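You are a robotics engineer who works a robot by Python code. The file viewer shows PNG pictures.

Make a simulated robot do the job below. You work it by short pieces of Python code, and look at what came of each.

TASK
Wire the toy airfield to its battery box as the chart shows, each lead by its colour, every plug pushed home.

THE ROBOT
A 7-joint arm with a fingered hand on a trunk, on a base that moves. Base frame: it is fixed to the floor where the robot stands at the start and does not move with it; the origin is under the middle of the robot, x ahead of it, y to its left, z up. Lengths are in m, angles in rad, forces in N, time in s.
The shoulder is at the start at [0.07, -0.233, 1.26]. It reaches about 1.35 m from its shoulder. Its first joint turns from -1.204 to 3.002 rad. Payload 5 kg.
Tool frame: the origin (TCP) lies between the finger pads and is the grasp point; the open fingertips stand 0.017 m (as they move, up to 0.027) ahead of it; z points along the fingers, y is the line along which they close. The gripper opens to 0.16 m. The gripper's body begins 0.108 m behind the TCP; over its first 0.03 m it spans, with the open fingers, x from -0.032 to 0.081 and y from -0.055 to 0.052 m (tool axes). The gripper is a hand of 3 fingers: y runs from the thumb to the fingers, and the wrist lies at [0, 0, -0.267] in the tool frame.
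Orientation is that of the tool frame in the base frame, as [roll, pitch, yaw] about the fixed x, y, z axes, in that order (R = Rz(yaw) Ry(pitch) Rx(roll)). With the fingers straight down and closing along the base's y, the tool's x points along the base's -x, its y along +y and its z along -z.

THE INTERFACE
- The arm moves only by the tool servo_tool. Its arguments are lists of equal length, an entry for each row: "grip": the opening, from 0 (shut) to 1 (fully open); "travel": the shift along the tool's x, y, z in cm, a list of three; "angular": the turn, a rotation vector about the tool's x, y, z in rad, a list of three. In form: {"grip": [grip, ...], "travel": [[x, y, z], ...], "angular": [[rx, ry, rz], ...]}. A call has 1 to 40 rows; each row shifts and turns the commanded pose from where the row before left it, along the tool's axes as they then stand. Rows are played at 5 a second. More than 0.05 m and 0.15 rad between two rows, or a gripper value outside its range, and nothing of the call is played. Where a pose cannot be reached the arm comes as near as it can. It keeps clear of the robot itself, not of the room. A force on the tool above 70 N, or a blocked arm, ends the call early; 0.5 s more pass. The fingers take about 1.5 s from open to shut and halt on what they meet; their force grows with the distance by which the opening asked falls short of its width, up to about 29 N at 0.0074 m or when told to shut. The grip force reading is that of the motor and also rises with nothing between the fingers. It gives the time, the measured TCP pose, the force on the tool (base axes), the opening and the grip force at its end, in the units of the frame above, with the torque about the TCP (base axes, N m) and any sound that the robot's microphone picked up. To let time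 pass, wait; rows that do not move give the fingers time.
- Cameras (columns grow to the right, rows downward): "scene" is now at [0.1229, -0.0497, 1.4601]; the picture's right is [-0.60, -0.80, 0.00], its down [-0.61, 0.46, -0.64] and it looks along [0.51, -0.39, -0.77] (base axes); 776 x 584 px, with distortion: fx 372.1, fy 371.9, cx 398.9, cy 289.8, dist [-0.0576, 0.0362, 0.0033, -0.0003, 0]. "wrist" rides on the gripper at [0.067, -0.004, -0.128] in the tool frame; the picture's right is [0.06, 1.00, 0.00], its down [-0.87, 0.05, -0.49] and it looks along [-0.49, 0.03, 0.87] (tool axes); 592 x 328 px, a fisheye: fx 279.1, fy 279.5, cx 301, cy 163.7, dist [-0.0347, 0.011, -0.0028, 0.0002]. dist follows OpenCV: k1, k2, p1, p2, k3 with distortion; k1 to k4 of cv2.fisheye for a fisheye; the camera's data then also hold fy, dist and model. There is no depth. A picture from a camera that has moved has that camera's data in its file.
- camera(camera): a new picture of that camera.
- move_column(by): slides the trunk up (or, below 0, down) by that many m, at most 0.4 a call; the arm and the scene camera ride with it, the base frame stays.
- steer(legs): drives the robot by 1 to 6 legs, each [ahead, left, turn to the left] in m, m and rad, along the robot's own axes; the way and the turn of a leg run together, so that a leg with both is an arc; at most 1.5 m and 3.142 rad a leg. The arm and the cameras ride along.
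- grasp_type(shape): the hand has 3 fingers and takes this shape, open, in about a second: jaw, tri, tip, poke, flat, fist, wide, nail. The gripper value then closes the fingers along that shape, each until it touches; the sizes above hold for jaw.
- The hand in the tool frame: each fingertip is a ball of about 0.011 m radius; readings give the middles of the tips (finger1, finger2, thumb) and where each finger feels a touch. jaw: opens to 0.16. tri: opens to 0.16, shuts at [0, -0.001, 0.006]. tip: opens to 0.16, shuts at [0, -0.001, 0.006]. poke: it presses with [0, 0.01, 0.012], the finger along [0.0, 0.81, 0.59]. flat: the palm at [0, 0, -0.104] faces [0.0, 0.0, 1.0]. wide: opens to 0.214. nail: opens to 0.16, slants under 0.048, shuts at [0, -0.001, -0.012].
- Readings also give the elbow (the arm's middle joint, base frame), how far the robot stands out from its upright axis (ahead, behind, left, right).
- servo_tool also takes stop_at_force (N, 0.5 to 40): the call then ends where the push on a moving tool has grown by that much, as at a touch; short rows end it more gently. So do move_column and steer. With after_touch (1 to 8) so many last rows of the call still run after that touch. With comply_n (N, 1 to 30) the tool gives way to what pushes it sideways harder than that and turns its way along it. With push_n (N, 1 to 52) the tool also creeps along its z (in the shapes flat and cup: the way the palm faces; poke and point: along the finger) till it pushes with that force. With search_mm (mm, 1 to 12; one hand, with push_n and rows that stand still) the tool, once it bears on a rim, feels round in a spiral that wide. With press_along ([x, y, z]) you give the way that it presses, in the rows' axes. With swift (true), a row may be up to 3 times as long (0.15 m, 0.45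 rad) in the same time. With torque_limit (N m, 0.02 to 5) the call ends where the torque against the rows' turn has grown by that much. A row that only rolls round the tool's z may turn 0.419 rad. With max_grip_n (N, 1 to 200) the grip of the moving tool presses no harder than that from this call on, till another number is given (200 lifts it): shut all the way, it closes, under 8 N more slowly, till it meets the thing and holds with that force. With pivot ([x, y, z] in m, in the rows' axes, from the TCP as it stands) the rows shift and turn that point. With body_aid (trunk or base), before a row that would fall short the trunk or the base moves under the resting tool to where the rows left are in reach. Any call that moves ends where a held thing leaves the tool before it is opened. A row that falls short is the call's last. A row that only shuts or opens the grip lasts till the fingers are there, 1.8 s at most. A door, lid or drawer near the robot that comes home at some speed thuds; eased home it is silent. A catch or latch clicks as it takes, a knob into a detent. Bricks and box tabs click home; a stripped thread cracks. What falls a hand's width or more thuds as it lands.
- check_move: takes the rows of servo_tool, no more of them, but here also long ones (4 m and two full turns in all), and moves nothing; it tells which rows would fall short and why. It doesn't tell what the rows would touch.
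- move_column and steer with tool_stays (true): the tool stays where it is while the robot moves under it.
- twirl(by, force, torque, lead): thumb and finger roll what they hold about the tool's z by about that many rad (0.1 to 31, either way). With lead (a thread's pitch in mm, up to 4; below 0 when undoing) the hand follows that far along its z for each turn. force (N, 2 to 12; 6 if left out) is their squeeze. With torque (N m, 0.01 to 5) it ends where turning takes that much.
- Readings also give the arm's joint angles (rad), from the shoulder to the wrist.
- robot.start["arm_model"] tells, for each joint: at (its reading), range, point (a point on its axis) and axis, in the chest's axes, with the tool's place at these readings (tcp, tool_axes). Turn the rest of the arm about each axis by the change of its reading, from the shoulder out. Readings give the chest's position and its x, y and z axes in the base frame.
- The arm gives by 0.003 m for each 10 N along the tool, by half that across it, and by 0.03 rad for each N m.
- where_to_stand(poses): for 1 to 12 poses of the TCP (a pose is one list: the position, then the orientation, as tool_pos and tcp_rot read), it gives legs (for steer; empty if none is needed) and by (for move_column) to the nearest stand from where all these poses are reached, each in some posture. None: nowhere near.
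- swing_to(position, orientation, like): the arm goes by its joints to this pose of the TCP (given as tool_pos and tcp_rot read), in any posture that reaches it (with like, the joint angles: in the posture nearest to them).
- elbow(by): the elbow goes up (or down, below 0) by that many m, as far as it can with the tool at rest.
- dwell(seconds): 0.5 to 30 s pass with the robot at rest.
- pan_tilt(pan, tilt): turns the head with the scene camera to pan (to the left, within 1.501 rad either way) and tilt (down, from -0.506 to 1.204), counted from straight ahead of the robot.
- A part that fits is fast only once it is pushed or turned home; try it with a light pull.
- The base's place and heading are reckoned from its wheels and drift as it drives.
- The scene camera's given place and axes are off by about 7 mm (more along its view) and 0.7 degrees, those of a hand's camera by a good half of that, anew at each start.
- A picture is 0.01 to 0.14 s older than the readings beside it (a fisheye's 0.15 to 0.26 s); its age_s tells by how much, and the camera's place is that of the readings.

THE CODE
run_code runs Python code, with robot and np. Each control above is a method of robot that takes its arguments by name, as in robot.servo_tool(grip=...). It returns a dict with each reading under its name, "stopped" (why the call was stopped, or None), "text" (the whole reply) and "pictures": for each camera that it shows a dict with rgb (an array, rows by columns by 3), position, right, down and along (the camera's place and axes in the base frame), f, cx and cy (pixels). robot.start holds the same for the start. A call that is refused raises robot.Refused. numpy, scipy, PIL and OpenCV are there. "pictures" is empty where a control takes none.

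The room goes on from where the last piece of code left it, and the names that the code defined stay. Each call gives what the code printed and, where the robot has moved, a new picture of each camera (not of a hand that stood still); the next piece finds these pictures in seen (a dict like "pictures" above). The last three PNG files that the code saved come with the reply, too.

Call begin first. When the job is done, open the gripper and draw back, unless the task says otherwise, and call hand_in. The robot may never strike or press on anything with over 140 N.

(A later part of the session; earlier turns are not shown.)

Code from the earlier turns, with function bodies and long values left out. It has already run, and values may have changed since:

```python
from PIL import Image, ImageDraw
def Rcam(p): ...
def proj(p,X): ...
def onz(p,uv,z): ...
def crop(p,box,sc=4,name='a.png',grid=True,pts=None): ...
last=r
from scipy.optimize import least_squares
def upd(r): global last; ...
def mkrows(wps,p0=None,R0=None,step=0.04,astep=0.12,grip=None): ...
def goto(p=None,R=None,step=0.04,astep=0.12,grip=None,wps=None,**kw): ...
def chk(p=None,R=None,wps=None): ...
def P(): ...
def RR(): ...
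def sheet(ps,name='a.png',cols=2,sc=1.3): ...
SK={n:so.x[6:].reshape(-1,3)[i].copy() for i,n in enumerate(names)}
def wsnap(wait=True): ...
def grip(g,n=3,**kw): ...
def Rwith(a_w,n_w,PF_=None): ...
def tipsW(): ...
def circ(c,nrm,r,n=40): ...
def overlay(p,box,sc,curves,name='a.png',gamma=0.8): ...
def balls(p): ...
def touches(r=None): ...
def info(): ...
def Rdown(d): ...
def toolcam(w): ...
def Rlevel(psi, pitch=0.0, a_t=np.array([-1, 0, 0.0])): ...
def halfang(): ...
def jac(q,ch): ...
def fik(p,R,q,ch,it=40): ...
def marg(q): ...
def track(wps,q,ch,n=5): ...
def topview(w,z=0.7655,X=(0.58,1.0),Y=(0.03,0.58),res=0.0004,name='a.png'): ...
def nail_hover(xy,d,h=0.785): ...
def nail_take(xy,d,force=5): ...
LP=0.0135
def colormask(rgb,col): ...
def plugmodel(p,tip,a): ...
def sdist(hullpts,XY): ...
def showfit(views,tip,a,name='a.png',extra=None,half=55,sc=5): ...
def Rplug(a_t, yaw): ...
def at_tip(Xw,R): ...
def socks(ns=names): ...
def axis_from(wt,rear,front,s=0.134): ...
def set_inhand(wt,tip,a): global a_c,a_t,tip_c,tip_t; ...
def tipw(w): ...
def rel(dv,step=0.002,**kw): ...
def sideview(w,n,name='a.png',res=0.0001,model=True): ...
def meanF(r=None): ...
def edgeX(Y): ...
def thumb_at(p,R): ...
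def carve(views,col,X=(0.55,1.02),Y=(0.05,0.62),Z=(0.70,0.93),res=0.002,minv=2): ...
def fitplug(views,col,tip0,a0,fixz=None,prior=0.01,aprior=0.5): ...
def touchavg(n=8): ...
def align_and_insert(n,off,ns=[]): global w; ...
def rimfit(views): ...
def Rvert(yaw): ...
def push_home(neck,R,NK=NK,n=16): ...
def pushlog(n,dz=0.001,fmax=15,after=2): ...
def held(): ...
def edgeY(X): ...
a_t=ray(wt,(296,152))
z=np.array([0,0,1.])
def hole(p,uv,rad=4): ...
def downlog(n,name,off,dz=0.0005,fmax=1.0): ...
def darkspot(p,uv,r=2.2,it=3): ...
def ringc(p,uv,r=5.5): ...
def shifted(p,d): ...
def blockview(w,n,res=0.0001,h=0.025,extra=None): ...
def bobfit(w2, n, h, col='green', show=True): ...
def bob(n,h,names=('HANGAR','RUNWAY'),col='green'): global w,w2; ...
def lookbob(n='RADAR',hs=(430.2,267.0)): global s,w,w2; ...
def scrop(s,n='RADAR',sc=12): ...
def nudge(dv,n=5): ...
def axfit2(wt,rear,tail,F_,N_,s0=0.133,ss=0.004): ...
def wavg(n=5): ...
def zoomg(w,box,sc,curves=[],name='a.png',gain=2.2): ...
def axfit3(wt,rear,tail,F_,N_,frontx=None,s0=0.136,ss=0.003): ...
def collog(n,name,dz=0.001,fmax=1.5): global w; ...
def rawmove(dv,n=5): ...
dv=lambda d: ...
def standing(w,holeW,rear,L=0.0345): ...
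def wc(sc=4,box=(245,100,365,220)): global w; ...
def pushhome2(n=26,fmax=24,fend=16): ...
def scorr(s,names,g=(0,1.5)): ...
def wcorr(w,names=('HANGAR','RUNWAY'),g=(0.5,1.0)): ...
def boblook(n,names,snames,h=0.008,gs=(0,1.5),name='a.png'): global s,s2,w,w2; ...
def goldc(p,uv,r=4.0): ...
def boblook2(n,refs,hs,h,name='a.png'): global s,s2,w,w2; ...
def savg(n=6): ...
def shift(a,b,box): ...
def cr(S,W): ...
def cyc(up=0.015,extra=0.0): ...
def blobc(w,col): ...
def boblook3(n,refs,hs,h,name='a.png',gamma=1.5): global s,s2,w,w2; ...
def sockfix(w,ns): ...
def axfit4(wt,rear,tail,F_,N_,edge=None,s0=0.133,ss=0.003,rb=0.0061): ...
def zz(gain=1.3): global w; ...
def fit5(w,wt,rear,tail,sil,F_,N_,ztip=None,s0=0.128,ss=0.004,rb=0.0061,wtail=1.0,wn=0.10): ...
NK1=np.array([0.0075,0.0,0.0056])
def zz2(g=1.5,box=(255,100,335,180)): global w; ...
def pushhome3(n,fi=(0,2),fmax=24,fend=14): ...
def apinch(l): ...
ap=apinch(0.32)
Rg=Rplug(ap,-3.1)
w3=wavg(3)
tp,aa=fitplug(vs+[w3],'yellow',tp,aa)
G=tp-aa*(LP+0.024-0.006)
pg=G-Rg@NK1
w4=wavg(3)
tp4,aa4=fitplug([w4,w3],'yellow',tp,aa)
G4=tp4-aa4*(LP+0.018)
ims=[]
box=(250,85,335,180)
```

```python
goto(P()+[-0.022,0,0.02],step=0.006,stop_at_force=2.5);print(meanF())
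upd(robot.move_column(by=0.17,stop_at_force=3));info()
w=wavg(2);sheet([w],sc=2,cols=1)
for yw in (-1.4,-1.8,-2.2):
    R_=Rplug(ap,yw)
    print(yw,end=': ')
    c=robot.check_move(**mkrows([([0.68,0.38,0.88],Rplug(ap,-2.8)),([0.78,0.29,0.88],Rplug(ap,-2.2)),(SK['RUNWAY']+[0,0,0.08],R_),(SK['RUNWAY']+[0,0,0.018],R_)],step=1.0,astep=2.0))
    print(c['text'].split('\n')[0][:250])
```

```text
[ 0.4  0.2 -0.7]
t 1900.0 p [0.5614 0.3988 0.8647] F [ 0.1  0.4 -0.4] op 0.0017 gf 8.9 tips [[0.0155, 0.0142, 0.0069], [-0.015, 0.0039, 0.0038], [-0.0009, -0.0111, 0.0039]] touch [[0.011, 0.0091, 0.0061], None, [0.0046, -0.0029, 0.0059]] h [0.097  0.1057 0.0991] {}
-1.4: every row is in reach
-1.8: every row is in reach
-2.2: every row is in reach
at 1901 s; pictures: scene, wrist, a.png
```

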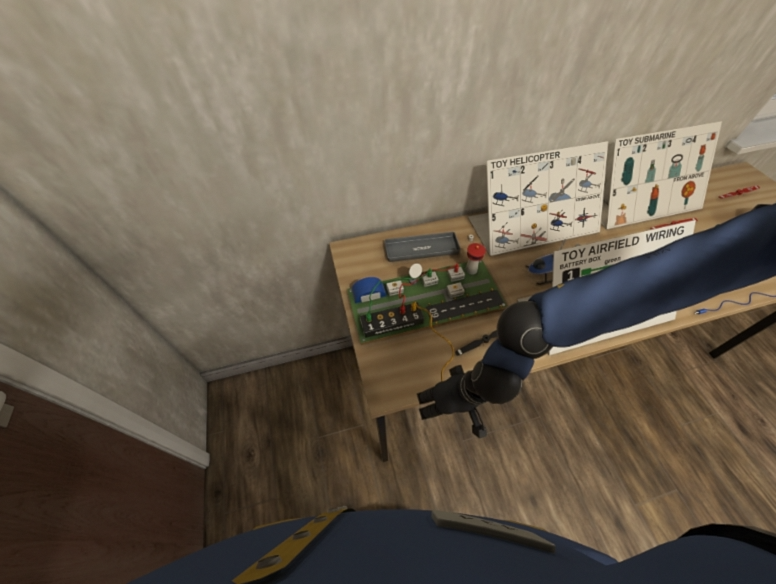

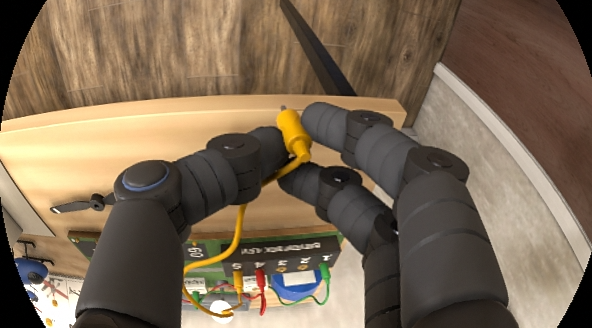

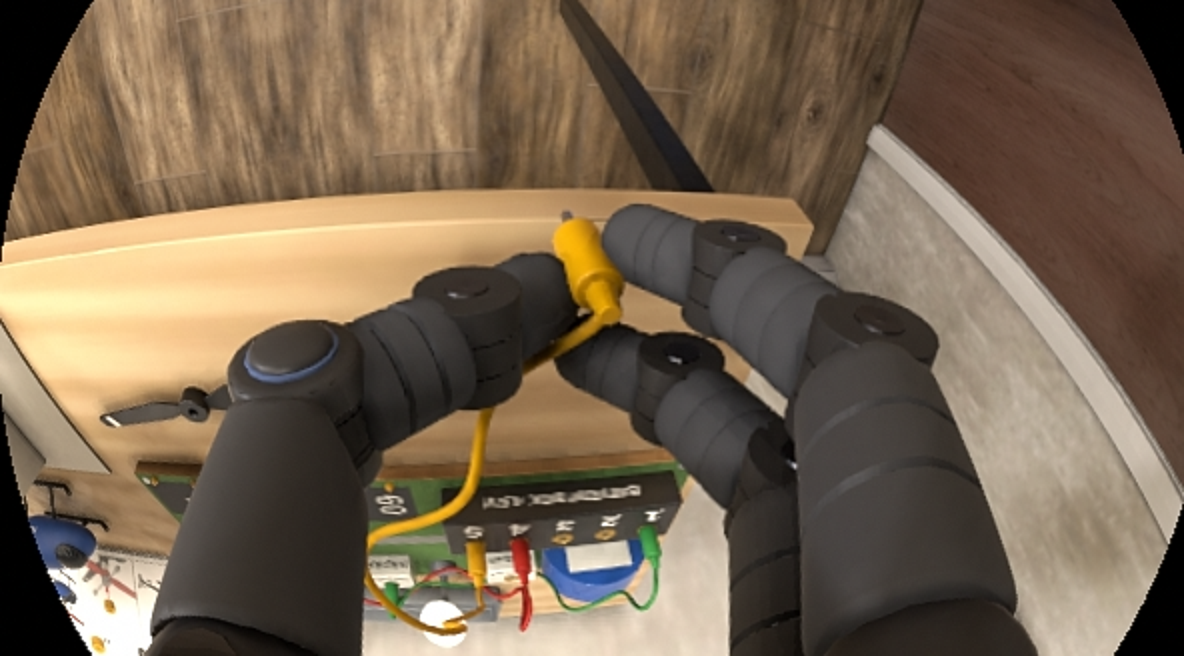

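```python
CUR='RUNWAY'
W=[([0.66,0.40,0.96],Rplug(ap,-2.9)),([0.77,0.35,1.02],Rplug(ap,-2.3)),([0.87,0.26,1.02],Rplug(ap,-1.6)),([0.895,0.235,0.95],Rplug(ap,-1.4))]
chk(wps=W)
vs=[];ss_=[]
for p_,R_ in W:
    r=goto(p_,R_,step=0.012,astep=0.08,stop_at_force=3.0);print(P(),meanF(),r.get('touch'))
    vs.append(wsnap());ss_.append(np.array(crop(savg(1),(370,220,530,380),3,'b.png',grid=False)))
    if r['stopped']: break
sheet(vs);Image.fromarray(np.hstack(ss_)).save('b.png')
```

```text
every row is in reach
fingertips at the last pose, as now bent (base frame): [[0.893, -0.165, 0.943], [0.912, -0.14, 0.951], [0.922, -0.157, 0.944]]
[0.6608 0.4002 0.9598] [-0.6  0.2 -0.6] [[0.0118, 0.0096, 0.0062], None, [0.0042, -0.0035, 0.0053]]
[0.7695 0.3504 1.0213] [ 0.5 -0.2 -0.6] [[0.0101, 0.0092, 0.006], None, [0.0047, -0.0035, 0.0051]]
[0.871  0.2588 1.019 ] [-1.1  0.4  0. ] [[0.0107, 0.0091, 0.0058], None, [0.0046, -0.0026, 0.0047]]
[0.8952 0.2354 0.9503] [-0.9 -0.3 -0.3] [[0.0106, 0.0087, 0.0068], None, [0.0039, -0.0028, 0.005]]
at 1925 s; pictures: scene, wrist, a.png, b.png
```

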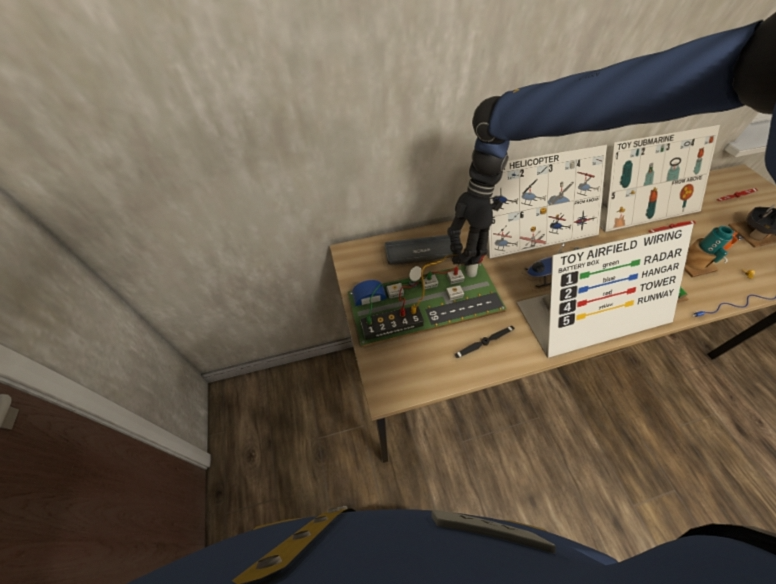

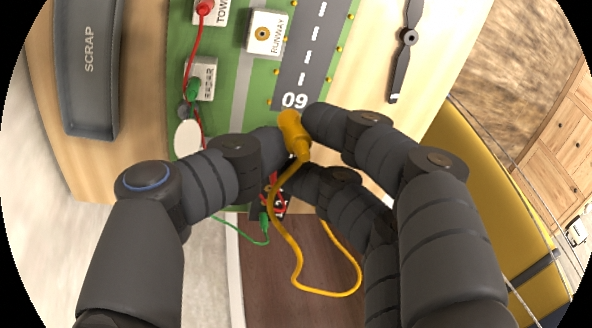

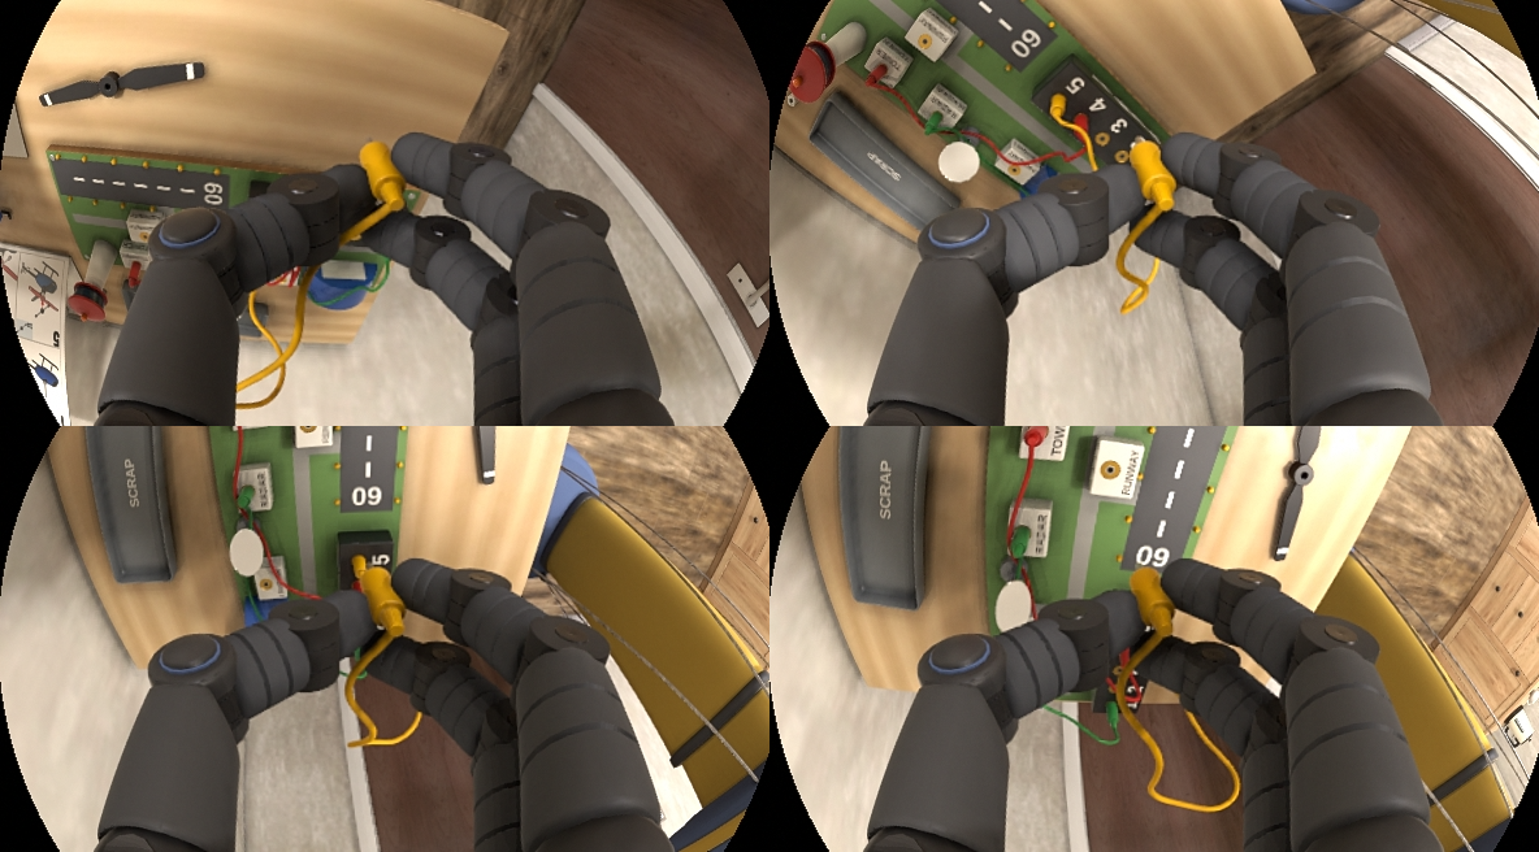

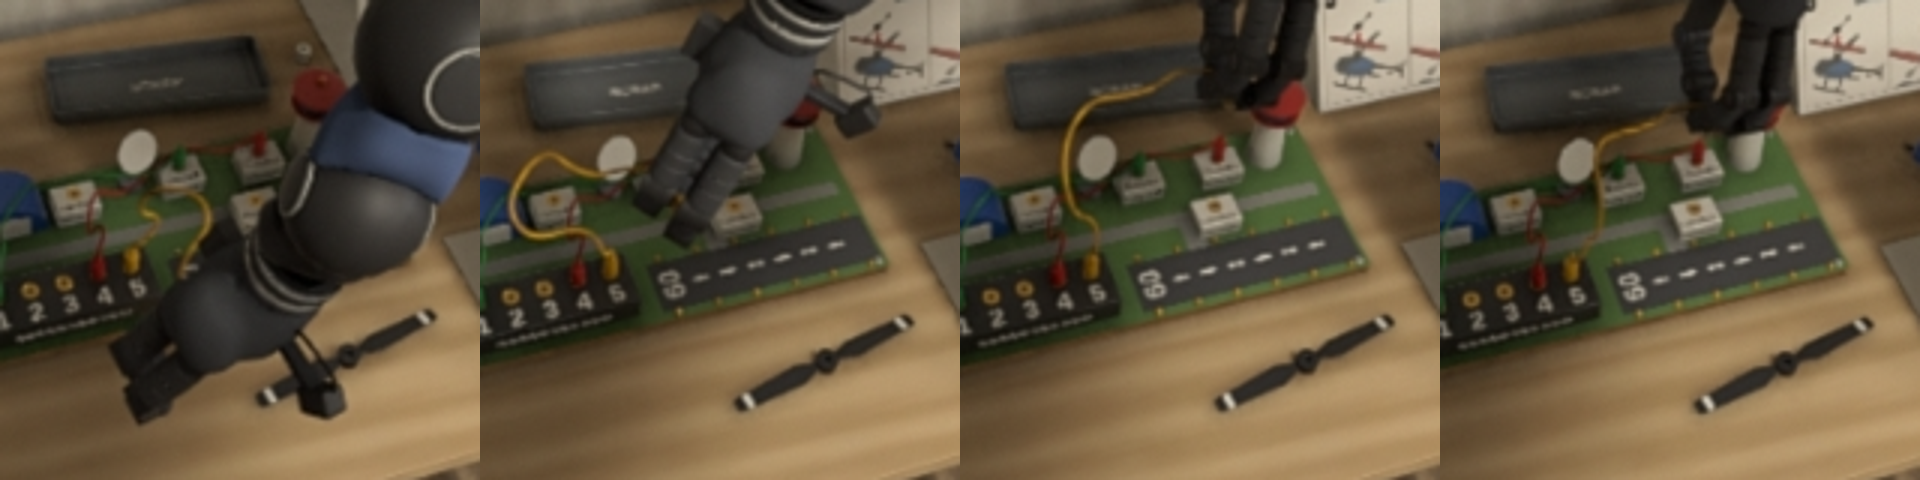

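```python
goto([0.895,0.235,0.865],Rplug(ap,-1.4),step=0.012,stop_at_force=3.0)
T_,Fp_,sd=touchavg(5) if False else (None,None,None)
def tch(n=6,fi=(0,2)):
    T=[];Fp=[]
    for i in range(n):
        upd(robot.dwell(seconds=0.5));t=last.get('touch')
        if t and all(t[j] is not None for j in fi): T.append([t[j] for j in fi]);Fp.append([last['fingertips'][j] for j in fi])
    return np.mean(T,0),np.mean(Fp,0)
T_,Fp_=tch();print(T_,Fp_)
w=wavg(6);wt=toolcam(w)
Gm=T_.mean(0)
tp,a=fitplug([wt],'yellow',Gm+ap*(LP+0.018),ap,prior=0.0005);print(tp,a)
d=Gm-tp;print('along',-(d@a),'perp',d-a*(d@a))
a1=np.array(zoomg(wt,(255,85,325,170),9,plugmodel(wt,tp,a),'a.png',1.3));a2=np.array(zoomg(wt,(255,85,325,170),9,[],'a.png',1.3))
Image.fromarray(np.hstack([a1,a2])).save('a.png')
```

```text
[[ 0.011   0.0089  0.006 ]
 [ 0.0039 -0.0029  0.0049]] [[ 0.0155  0.0142  0.0069]
 [-0.0009 -0.0111  0.0039]]
[ 0.0111 -0.0042  0.0361] [ 0.0951 -0.2223  0.9703]
along 0.0316963282210481 perp [-0.0007  0.0001  0.0001]
at 1932 s; pictures: scene, wrist, a.png
```

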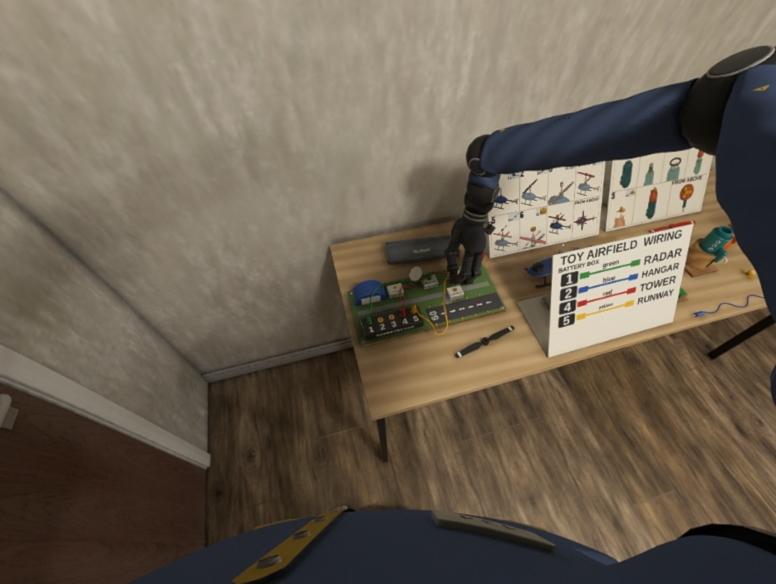

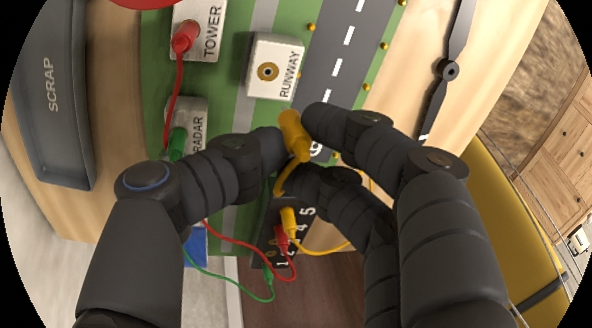

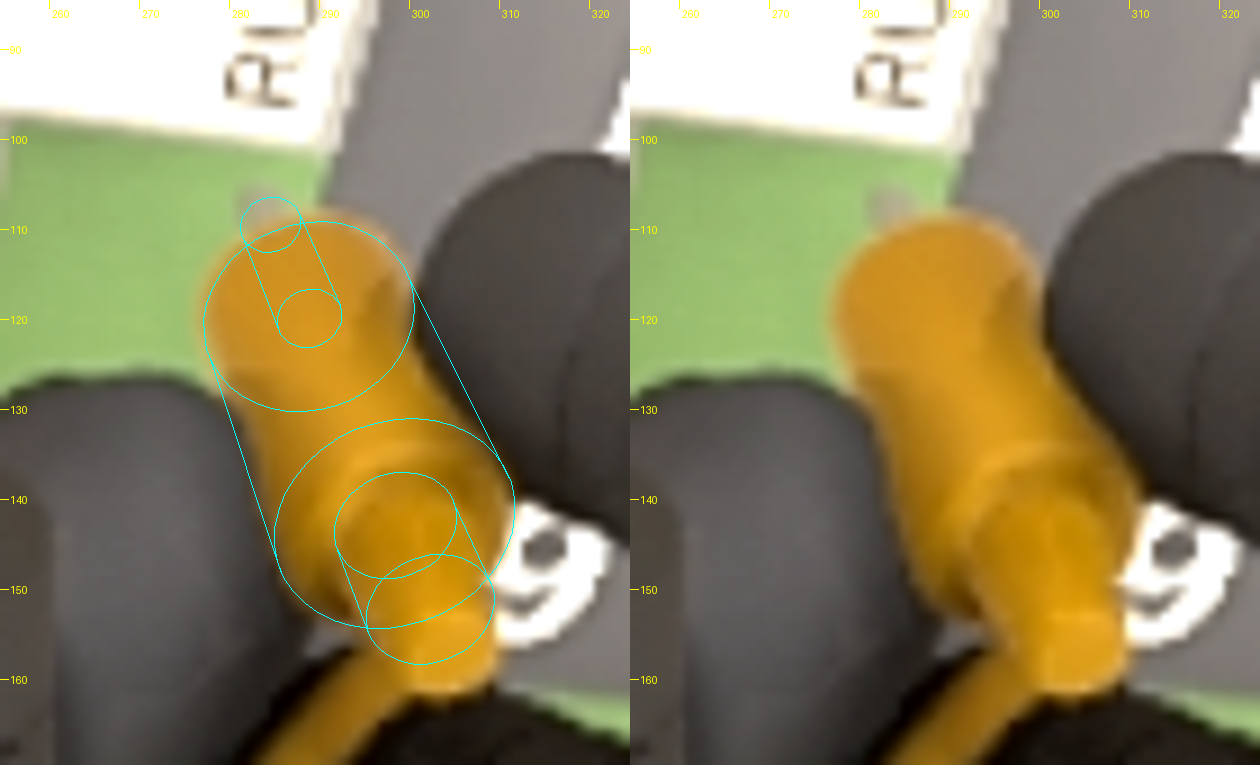

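```python
def fit6(wt,tipx,front,rear,tail,Gm,sg=0.0007):
    def un(x):
        a=np.array([x[3],x[4],1.]);a/=np.linalg.norm(a);return x[:3],a
    def f(x):
        tp,a=un(x);r=[]
        for px,s,sd in [(tipx,0,0.6),(front,LP,0.6),(rear,LP+0.024,0.7),(tail,LP+0.0325,0.9)]:
            if px is not None: r+=list((proj(wt,tp-a*s)-px)/sd)
        d=Gm-tp;r+=list((d-a*(d@a))/sg);r.append((-(d@a)-0.0315)/0.003)
        return np.array(r)
    o=least_squares(f,np.r_[Gm+ap*0.0315,ap[0],ap[1]],x_scale=[.001]*3+[.05]*2);tp,a=un(o.x)
    print('res',o.fun.round(1),'tp',tp,'a',a,'along',(tp-Gm)@a);return tp,a
tp,a=fit6(wt,(283.8,108.7),(288.3,119.0),(299,145),(303.5,156.5),Gm)
set_inhand(wt,tp,a)
off=sockfix(w,['RUNWAY']);print(off)
R=Rplug(a_t,-1.4)
pt=at_tip(SK['RUNWAY']+off+[0,0,0.009],R);chk(pt,R)
goto(pt,R,step=0.006,astep=0.04,stop_at_force=2.5);upd(robot.dwell(seconds=1));info()
w=wavg(5)
print(tipw(w)-SK['RUNWAY']-off)
a1=np.array(zoomg(w,(255,80,325,170),9,plugmodel(w,tipw(w),Rcam(w)@a_c)+[circ(SK[CUR]+off,z,0.0025),circ(SK[CUR]+off,z,0.0075)],'a.png',1.1));a2=np.array(zoomg(w,(255,80,325,170),9,[],'a.png',1.1))
Image.fromarray(np.hstack([a1,a2])).save('a.png')
```

```text
res [-0.2 -0.9  0.3  1.2 -0.   0.1 -0.1 -0.6 -0.   0.1  0.  -0.1] tp [ 0.0122 -0.0047  0.0355] a [ 0.1497 -0.2449  0.9579] along 0.031333972114170605
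offsets [[-0.0008, 0.0003, 0.0]]
[-0.0008  0.0003  0.    ]
every row is in reach
fingertips at the last pose, as now bent (base frame): [[0.9, -0.169, 0.833], [0.918, -0.143, 0.838], [0.929, -0.161, 0.832]]
t 1935.1 p [0.9038 0.2333 0.8378] F [ 0.7 -0.  -0.2] op 0.0016 gf 9.1 tips [[0.0155, 0.0142, 0.0069], [-0.0152, 0.0056, 0.0041], [-0.0009, -0.0111, 0.0039]] touch [[0.0117, 0.0092, 0.0062], None, [0.0045, -0.0032, 0.0047]] h [0.0725 0.0776 0.0714] {}
[ 0.0008 -0.0008  0.0091]
at 1936 s; pictures: scene, wrist, a.png
```

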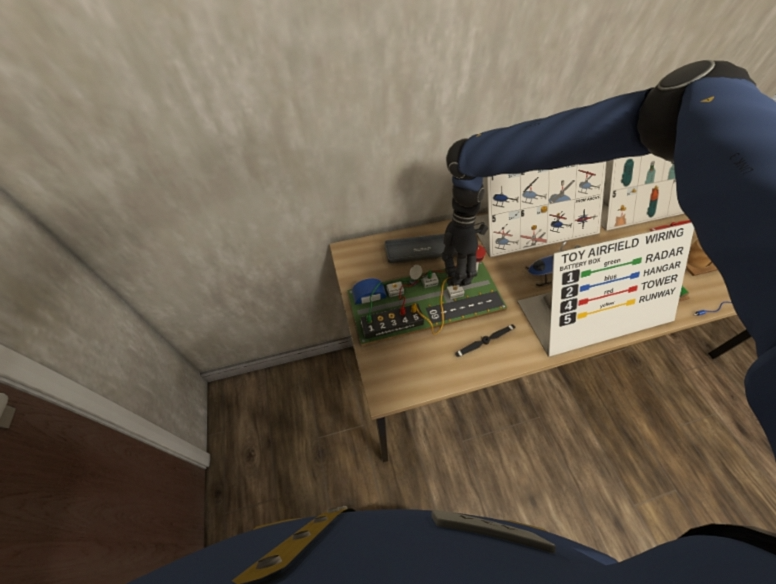

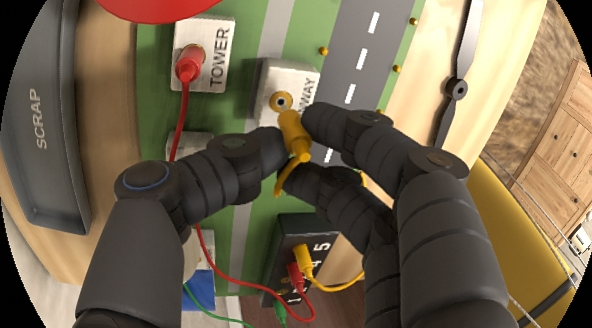

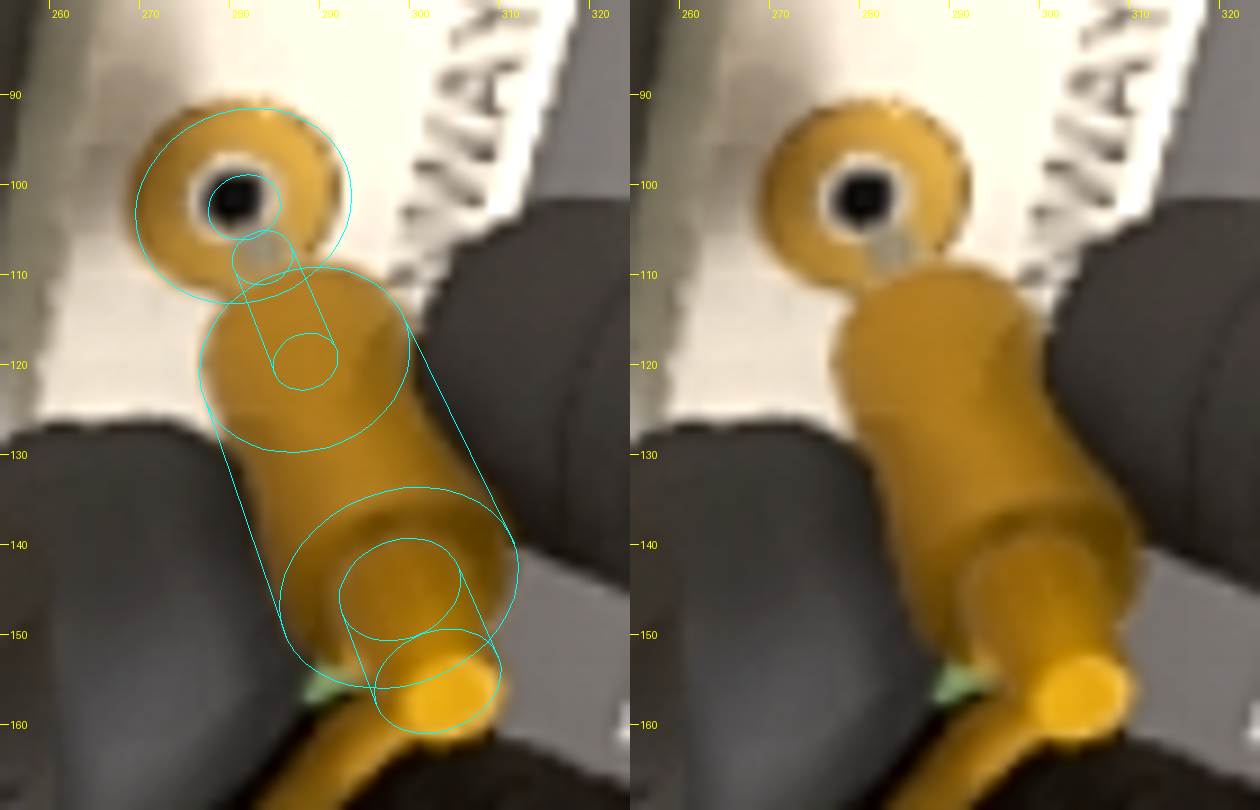

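```python
H=onz(w,np.array([280.3,101.5]),SK[CUR][2]);off=H-SK[CUR];e=tipw(w)-H;print(e)
rawmove([-e[0],-e[1],0])
ims=[];box=(262,85,312,135)
def zz3(g=1.1):
    global w
    w=wavg(2);ims.append(np.array(zoomg(w,box,7,[],gain=g)))
zz3()
upd(robot.move_column(by=-0.005));upd(robot.dwell(seconds=0.8));print(meanF());zz3()
collog(3,CUR,fmax=1.0);zz3()
collog(3,CUR,fmax=1.0);zz3()
Image.fromarray(np.hstack(ims)).save('a.png')
```

```text
[-0.0002 -0.0002  0.0091]
[0.9038 0.2332 0.8378] [-0.1 -0.1 -0.1] 9.0 [[0.0114, 0.0091, 0.0065], None, [0.0044, -0.0032, 0.0057]]
[-0.5 -0.2 -0.6]
0 [-0.0006  0.0004  0.0029] [ 0.2  0.1 -0.2]
1 [-0.001   0.0006  0.0023] [ 0.  -0.2  0. ]
2 [-0.0007  0.0002  0.0008] [-0.1 -0.1 -0.1]
0 [-0.0005  0.0004  0.0002] [-0.1 -0.1 -0.4]
1 [-0.0012 -0.0003 -0.0007] [ 0.   0.  -0.2]
2 [-0.0002  0.0005 -0.0016] [-0.2  0.2  0.5]
at 1949 s; pictures: scene, wrist, a.png
```

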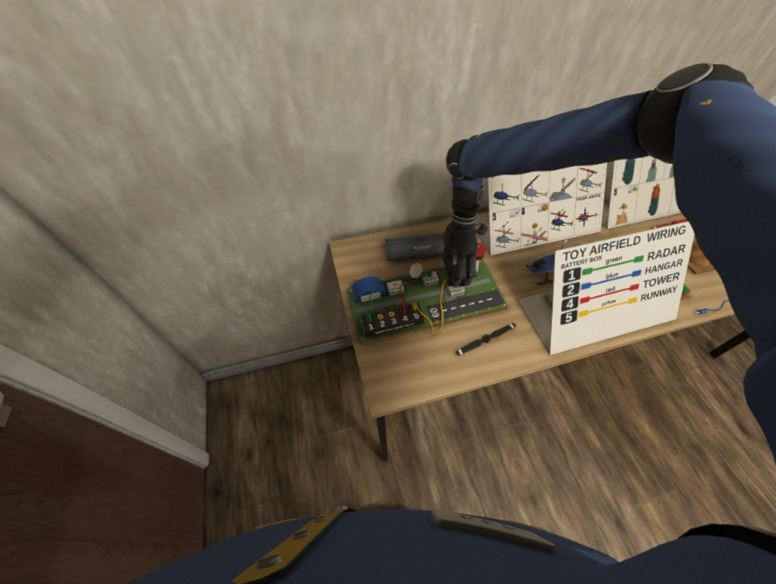

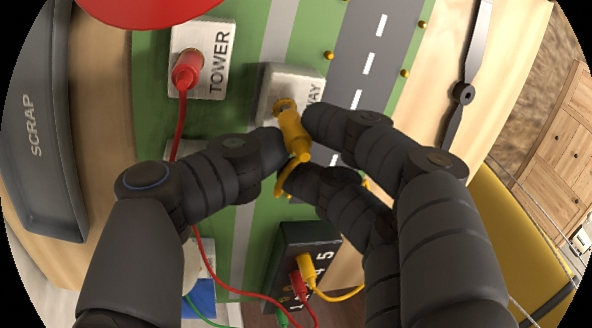

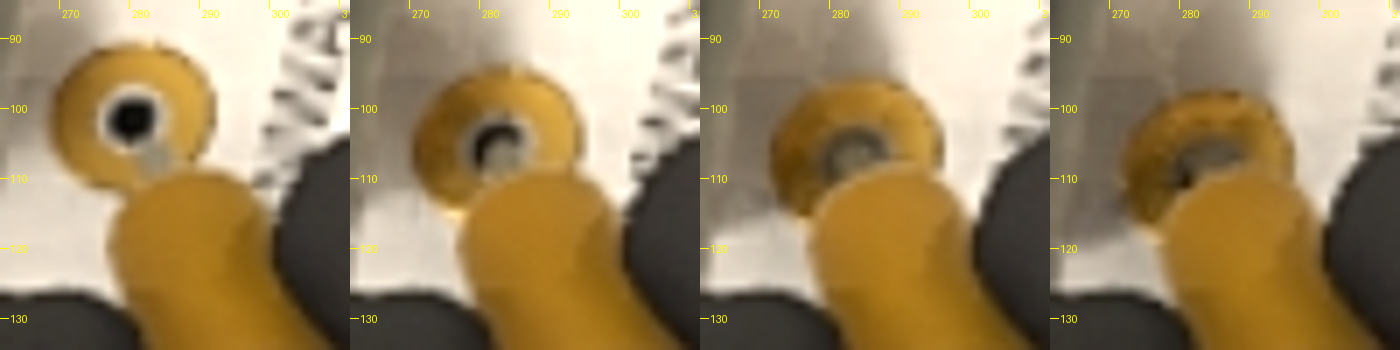

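```python
ims=[];box=(262,90,322,165)
pushhome3(4);zz3()
grip(0.0,n=3,max_grip_n=13);print(meanF())
pushhome3(6);zz3()
Image.fromarray(np.hstack(ims)).save('a.png')
```

```text
0 z 0.8267 F [-0.3  0.9  0.7] gf 8.6 [[0.0112, 0.0084, 0.0064], None, [0.0046, -0.0033, 0.0051]] []
1 z 0.8264 F [-0.1  0.5  1. ] gf 9.1 [[0.0111, 0.009, 0.0056], None, [0.0045, -0.003, 0.0048]] []
2 z 0.8249 F [-0.3  0.4  1.3] gf 8.8 [[0.0116, 0.0088, 0.0064], None, [0.0037, -0.0034, 0.0049]] []
3 z 0.8245 F [-0.9  0.2  2.6] gf 8.6 [[0.011, 0.0084, 0.0063], None, [0.0043, -0.0022, 0.0053]] []
[-0.6  0.2  2. ]
0 z 0.8240 F [-1.1 -0.5  3. ] gf 13.3 [[0.0111, 0.0094, 0.0063], None, [0.003, -0.0013, 0.0051]] []
1 z 0.8206 F [-0.8 -0.6  2.3] gf 12.8 [[0.0115, 0.0097, 0.006], None, [0.0026, -0.0018, 0.0047]] []
2 z 0.8207 F [-1.4 -0.   2.6] gf 13.0 [[0.0108, 0.0093, 0.0066], None, [0.0028, -0.0008, 0.005]] []
3 z 0.8202 F [-0.9 -0.5  3.5] gf 12.7 [[0.0106, 0.0096, 0.0062], None, [0.003, -0.0017, 0.0054]] []
4 z 0.8192 F [-0.8 -0.6  5.2] gf 13.1 [[0.0117, 0.0087, 0.0062], None, [0.0034, -0.002, 0.0045]] []
5 z 0.8181 F [-1.1 -0.4  5.8] gf 12.8 [[0.0113, 0.0086, 0.0064], None, [0.0032, -0.0015, 0.0046]] []
at 1959 s; pictures: scene, wrist, a.png
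```

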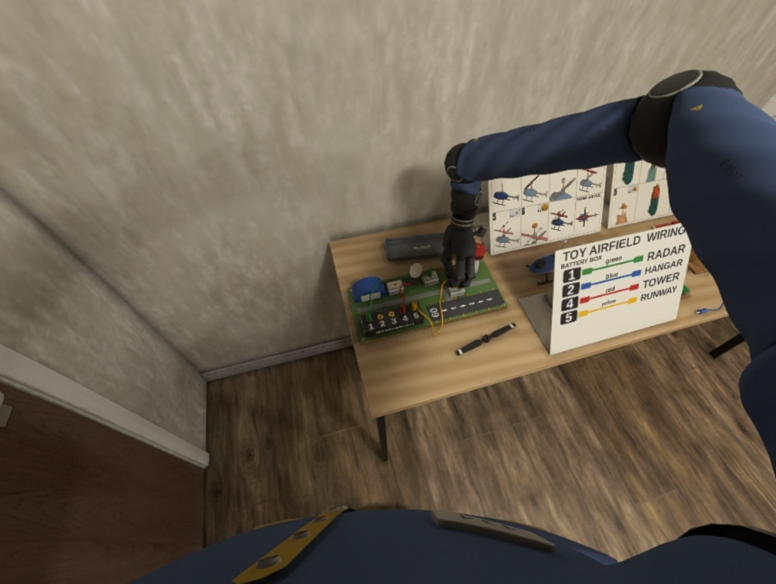

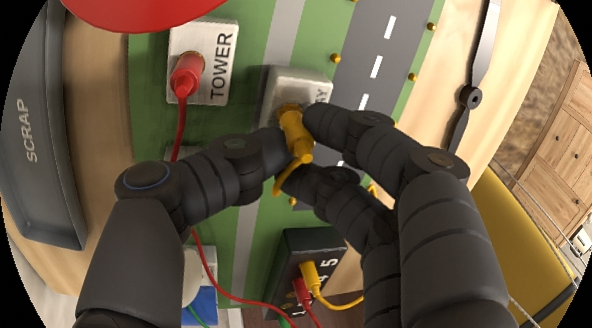

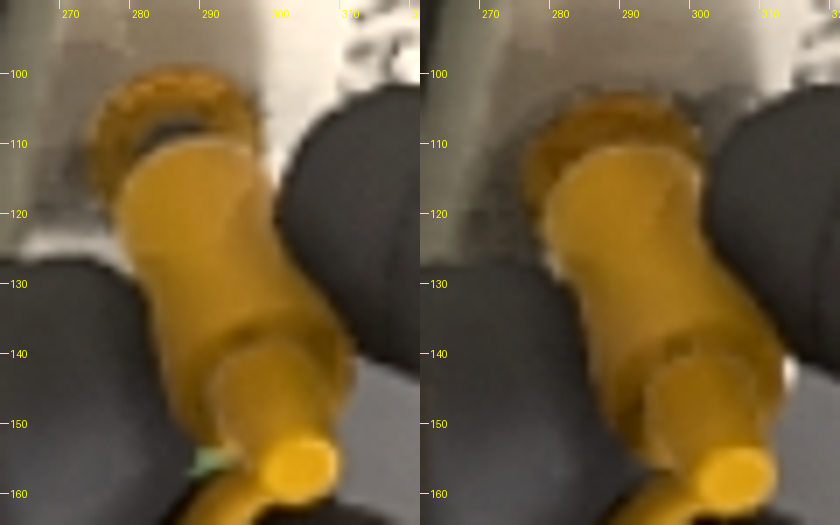

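```python
ims=[]
k=pushhome3(11,fmax=15,fend=12);zz3();print(k)
Image.fromarray(np.hstack(ims)).save('a.png')
```

```text
0 z 0.8173 F [-0.7 -0.3  6.7] gf 12.4 [[0.0112, 0.0093, 0.0058], None, [0.0026, -0.0018, 0.004]] []
1 z 0.8153 F [ 0.1 -0.   5.7] gf 13.4 [[0.0116, 0.01, 0.0058], None, [0.0031, -0.001, 0.0036]] []
2 z 0.8150 F [-0.1  0.3  6.7] gf 13.2 [[0.0113, 0.0097, 0.0057], None, [0.0035, -0.0007, 0.0037]] []
3 z 0.8157 F [ 0.3 -0.2  8.4] gf 12.9 [[0.012, 0.0097, 0.0058], None, [0.0023, -0.0015, 0.0043]] []
4 z 0.8150 F [-0.2  0.1  9.4] gf 13.2 [[0.0108, 0.0096, 0.0064], None, [0.003, -0.0011, 0.0047]] []
5 z 0.8138 F [0.5 0.5 8.5] gf 12.9 [[0.0123, 0.0101, 0.0058], None, [0.003, -0.0026, 0.0048]] []
6 z 0.8137 F [ 0.4 -1.1  9.8] gf 13.1 [[0.0122, 0.0104, 0.0061], None, [0.0031, -0.0021, 0.0061]] []
7 z 0.8133 F [ 0.4 -1.4 12.2] gf 13.0 [[0.0122, 0.0095, 0.006], None, [0.0039, -0.0032, 0.0075]] []
8 z 0.8131 F [-0.3 -0.8 14.5] gf 12.8 [[0.0119, 0.0116, 0.0053], None, [0.004, -0.0032, 0.0081]] []
9 z 0.8126 F [-0.9  0.3 16.7] gf 12.8 [[0.0116, 0.0112, 0.0062], None, [0.0041, -0.003, 0.0078]] []
None
at 1969 s; pictures: scene, wrist, a.png
```

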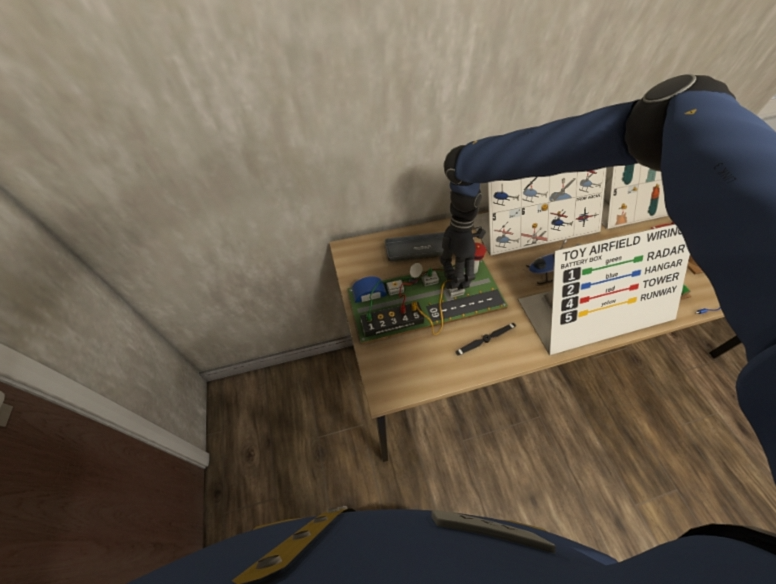

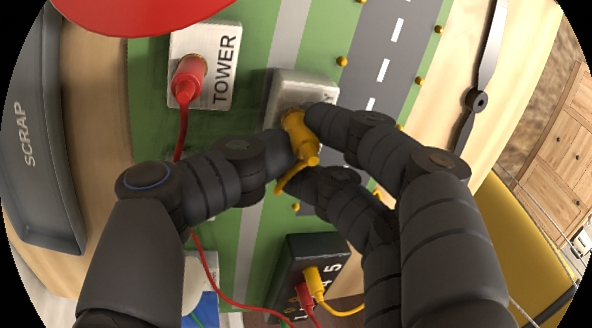

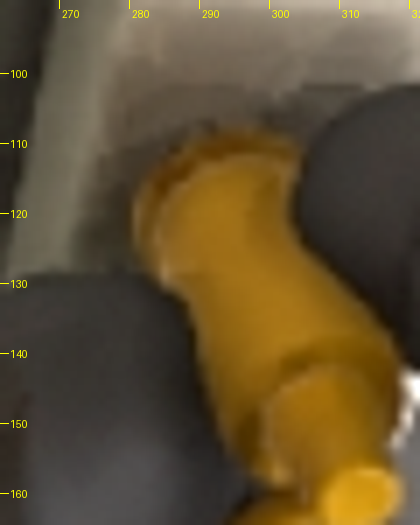

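```python
rawmove([0,0,0.005])
grip(0.1,n=5,max_grip_n=3);info()
rawmove([0,0,0.008]);rawmove([0,0,0.006])
w=wavg(5)
cs=[]
for h,r_ in [(0,0.0075),(0.024,0.0065)]: cs.append(circ(SK[CUR]+off+[0,0,h],z,r_))
a1=np.array(zoomg(w,(245,85,335,175),8,cs+balls(w),'a.png',1.3))
a2=np.array(zoomg(w,(245,85,335,175),8,[],'a.png',1.3))
Image.fromarray(np.hstack([a1,a2])).save('a.png');info()
```

```text
[0.9054 0.2365 0.8136] [1.2 0.2 5.4] 12.9 [[0.0117, 0.0111, 0.0057], None, [0.0031, -0.0023, 0.0057]]
t 1972.2 p [0.9049 0.2358 0.8124] F [-0.1 -0.7  0.8] op 0.0167 gf 0.0 tips [[0.0152, 0.0187, 0.0057], [-0.0148, 0.0184, 0.0062], [-0.0001, -0.0209, 0.0052]] touch None h [0.0494 0.0533 0.0422] {}
[0.903  0.2359 0.8197] [-0.2  0.1  0. ] 0.1 None
[0.9038 0.2351 0.8259] [ 0.  -0.4 -0.2] 0.0 None
t 1975.2 p [0.9038 0.2351 0.8259] F [0.4 0.2 0.3] op 0.0166 gf 0.0 tips [[0.0147, 0.0178, 0.0057], [-0.0148, 0.0184, 0.0062], [-0.0001, -0.0209, 0.0052]] touch None h [0.0627 0.0668 0.0557] {}
at 1975 s; pictures: scene, wrist, a.png
```

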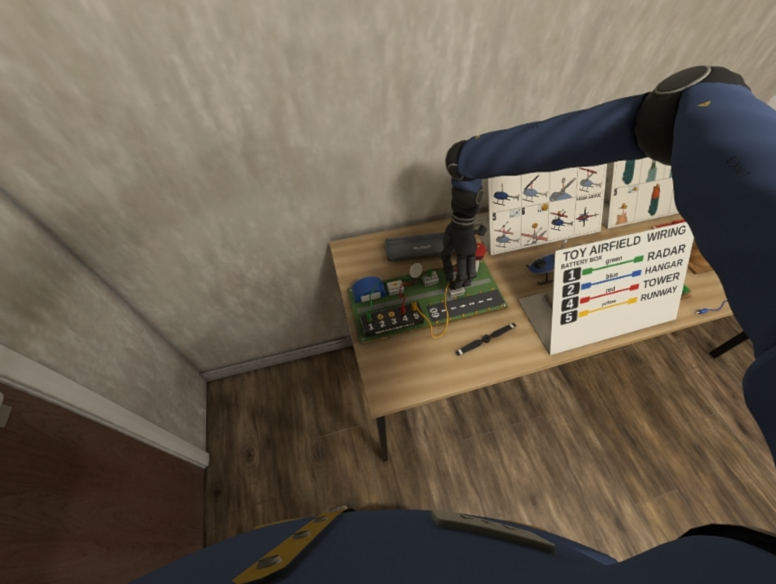

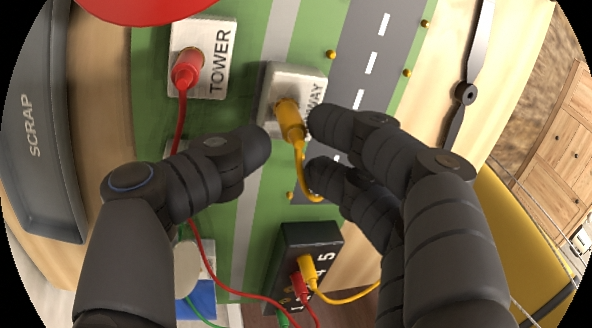

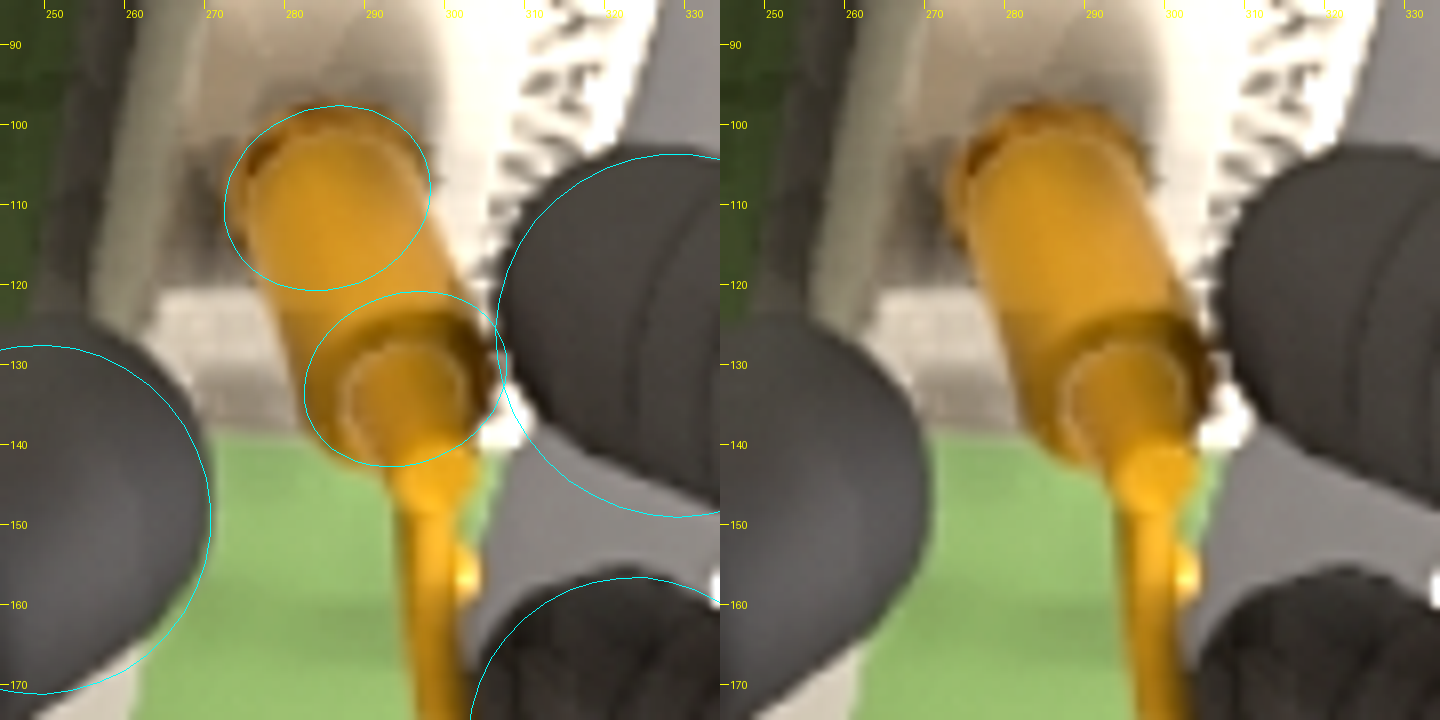

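```python
H=onz(w,np.array([285.2,109.2]),SK[CUR][2]);print(H-SK[CUR])
A,aa,t=standing(w,H,(294.5,134.0),L=0.0262);print(A,aa)
G=A-aa*0.007
d=G-(w['P']+w['R']@np.array([0.0074,0.0008,0.0052]));print(d)
rawmove(d)
ims=[];zz2()
grip(0.0,n=8,max_grip_n=3);info();zz2()
grip(0.0,n=4,max_grip_n=10);info();zz2()
Image.fromarray(np.hstack(ims)).save('a.png')
```

```text
[ 0.0005 -0.0005  0.    ]
[0.902  0.2267 0.8183] [-0.0299  0.0002 -0.9996]
[-0.0006 -0.0015  0.0053]
[0.9035 0.234  0.8294] [ 0.  0. -0.] 0.1 None
t 1979.2 p [0.9035 0.234  0.8296] F [ 0.4 -0.4  1. ] op 0.0001 gf 3.3 tips [[0.0148, 0.0141, 0.0076], [-0.0154, 0.0061, 0.0055], [-0.0004, -0.0116, 0.0041]] touch [[0.0115, 0.0071, 0.0103], None, [0.0062, -0.0041, 0.0095]] h [0.0636 0.0682 0.0628] {}
t 1980.6 p [0.9034 0.234  0.8296] F [ 0.6 -0.3 -0.2] op 0.0 gf 5.1 tips [[0.0148, 0.0141, 0.0056], [-0.0147, 0.0055, 0.0067], [-0.0004, -0.0116, 0.0041]] touch [[0.0121, 0.0065, 0.0102], None, [0.0058, -0.004, 0.0095]] h [0.0656 0.0668 0.0628] {}
at 1981 s; pictures: scene, wrist, a.png
```

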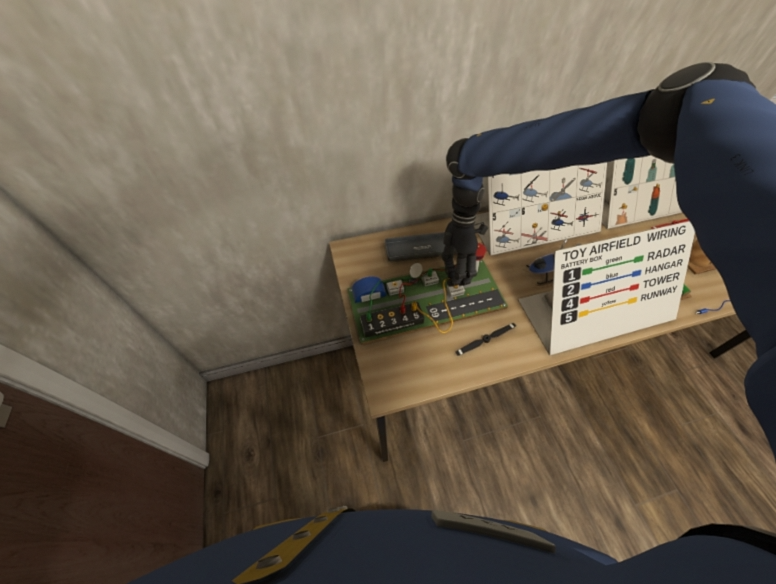

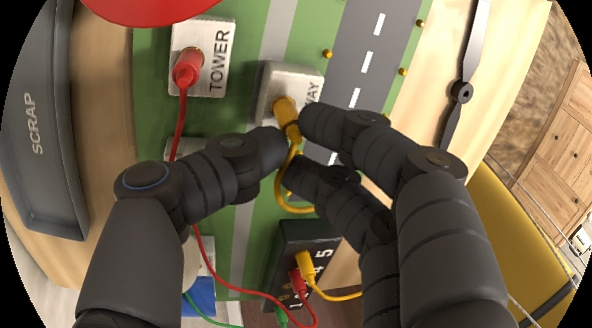

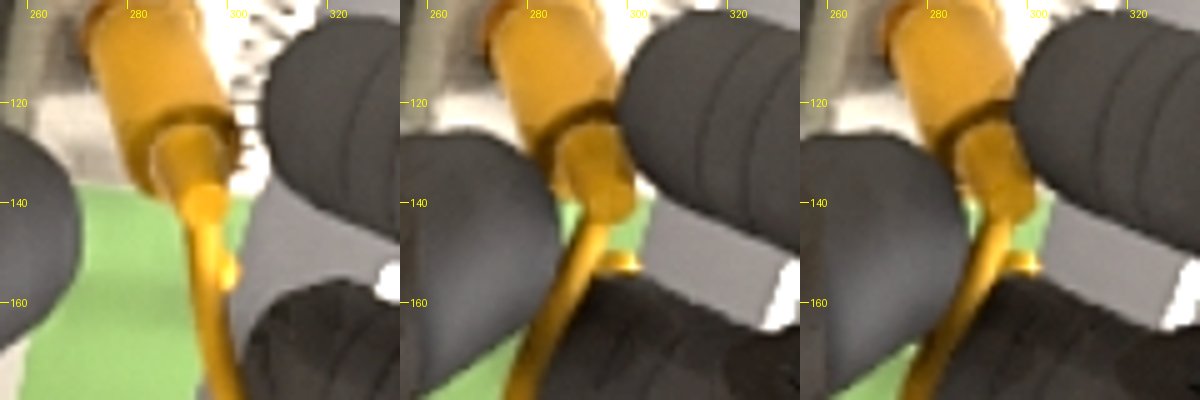

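```python
ims=[];zz2()
k=pushhome3(13,fend=14,fmax=17);zz2()
Image.fromarray(np.hstack(ims)).save('a.png');print(k)
```

```text
0 z 0.8294 F [-0.5 -0.1  1.3] gf 4.7 [[0.0122, 0.0069, 0.0094], None, [0.0057, -0.0043, 0.0091]] []
1 z 0.8290 F [-1.  -0.3  3. ] gf 4.7 [[0.0127, 0.0069, 0.0103], None, [0.0058, -0.0037, 0.0076]] []
2 z 0.8290 F [ 0.4 -0.9  4.1] gf 5.3 [[0.0119, 0.007, 0.0105], None, [0.0059, -0.0035, 0.008]] []
3 z 0.8285 F [-0.6 -0.5  6.1] gf 5.6 [[0.0115, 0.0073, 0.0089], None, [0.0061, -0.0032, 0.0082]] []
4 z 0.8286 F [-0.7 -0.2  7.3] gf 10.1 [[0.0124, 0.008, 0.0092], None, [0.005, -0.0022, 0.0075]] []
5 z 0.8273 F [-0.7 -0.2  7.8] gf 10.3 [[0.0116, 0.0082, 0.0102], None, [0.0051, -0.0016, 0.0074]] ['heard: snap']
6 z 0.8257 F [-1.1 -0.5  8.3] gf 9.9 [[0.0115, 0.0083, 0.0093], None, [0.0051, -0.0017, 0.0068]] []
7 z 0.8254 F [-1.  -0.6 10.9] gf 9.8 [[0.0124, 0.0079, 0.0089], None, [0.0051, -0.0017, 0.0071]] []
8 z 0.8252 F [-1.  -0.9 11.1] gf 10.6 [[0.0117, 0.0091, 0.0093], None, [0.0055, -0.0018, 0.0071]] []
9 z 0.8261 F [-0.1 -0.4 12.8] gf 9.8 [[0.0115, 0.0098, 0.0089], None, [0.0048, -0.0019, 0.0069]] []
10 z 0.8248 F [-1.1 -0.8 14.9] gf 10.5 [[0.0122, 0.0097, 0.0086], None, [0.0052, -0.0025, 0.0056]] []
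5
at 1992 s; pictures: scene, wrist, a.png
```

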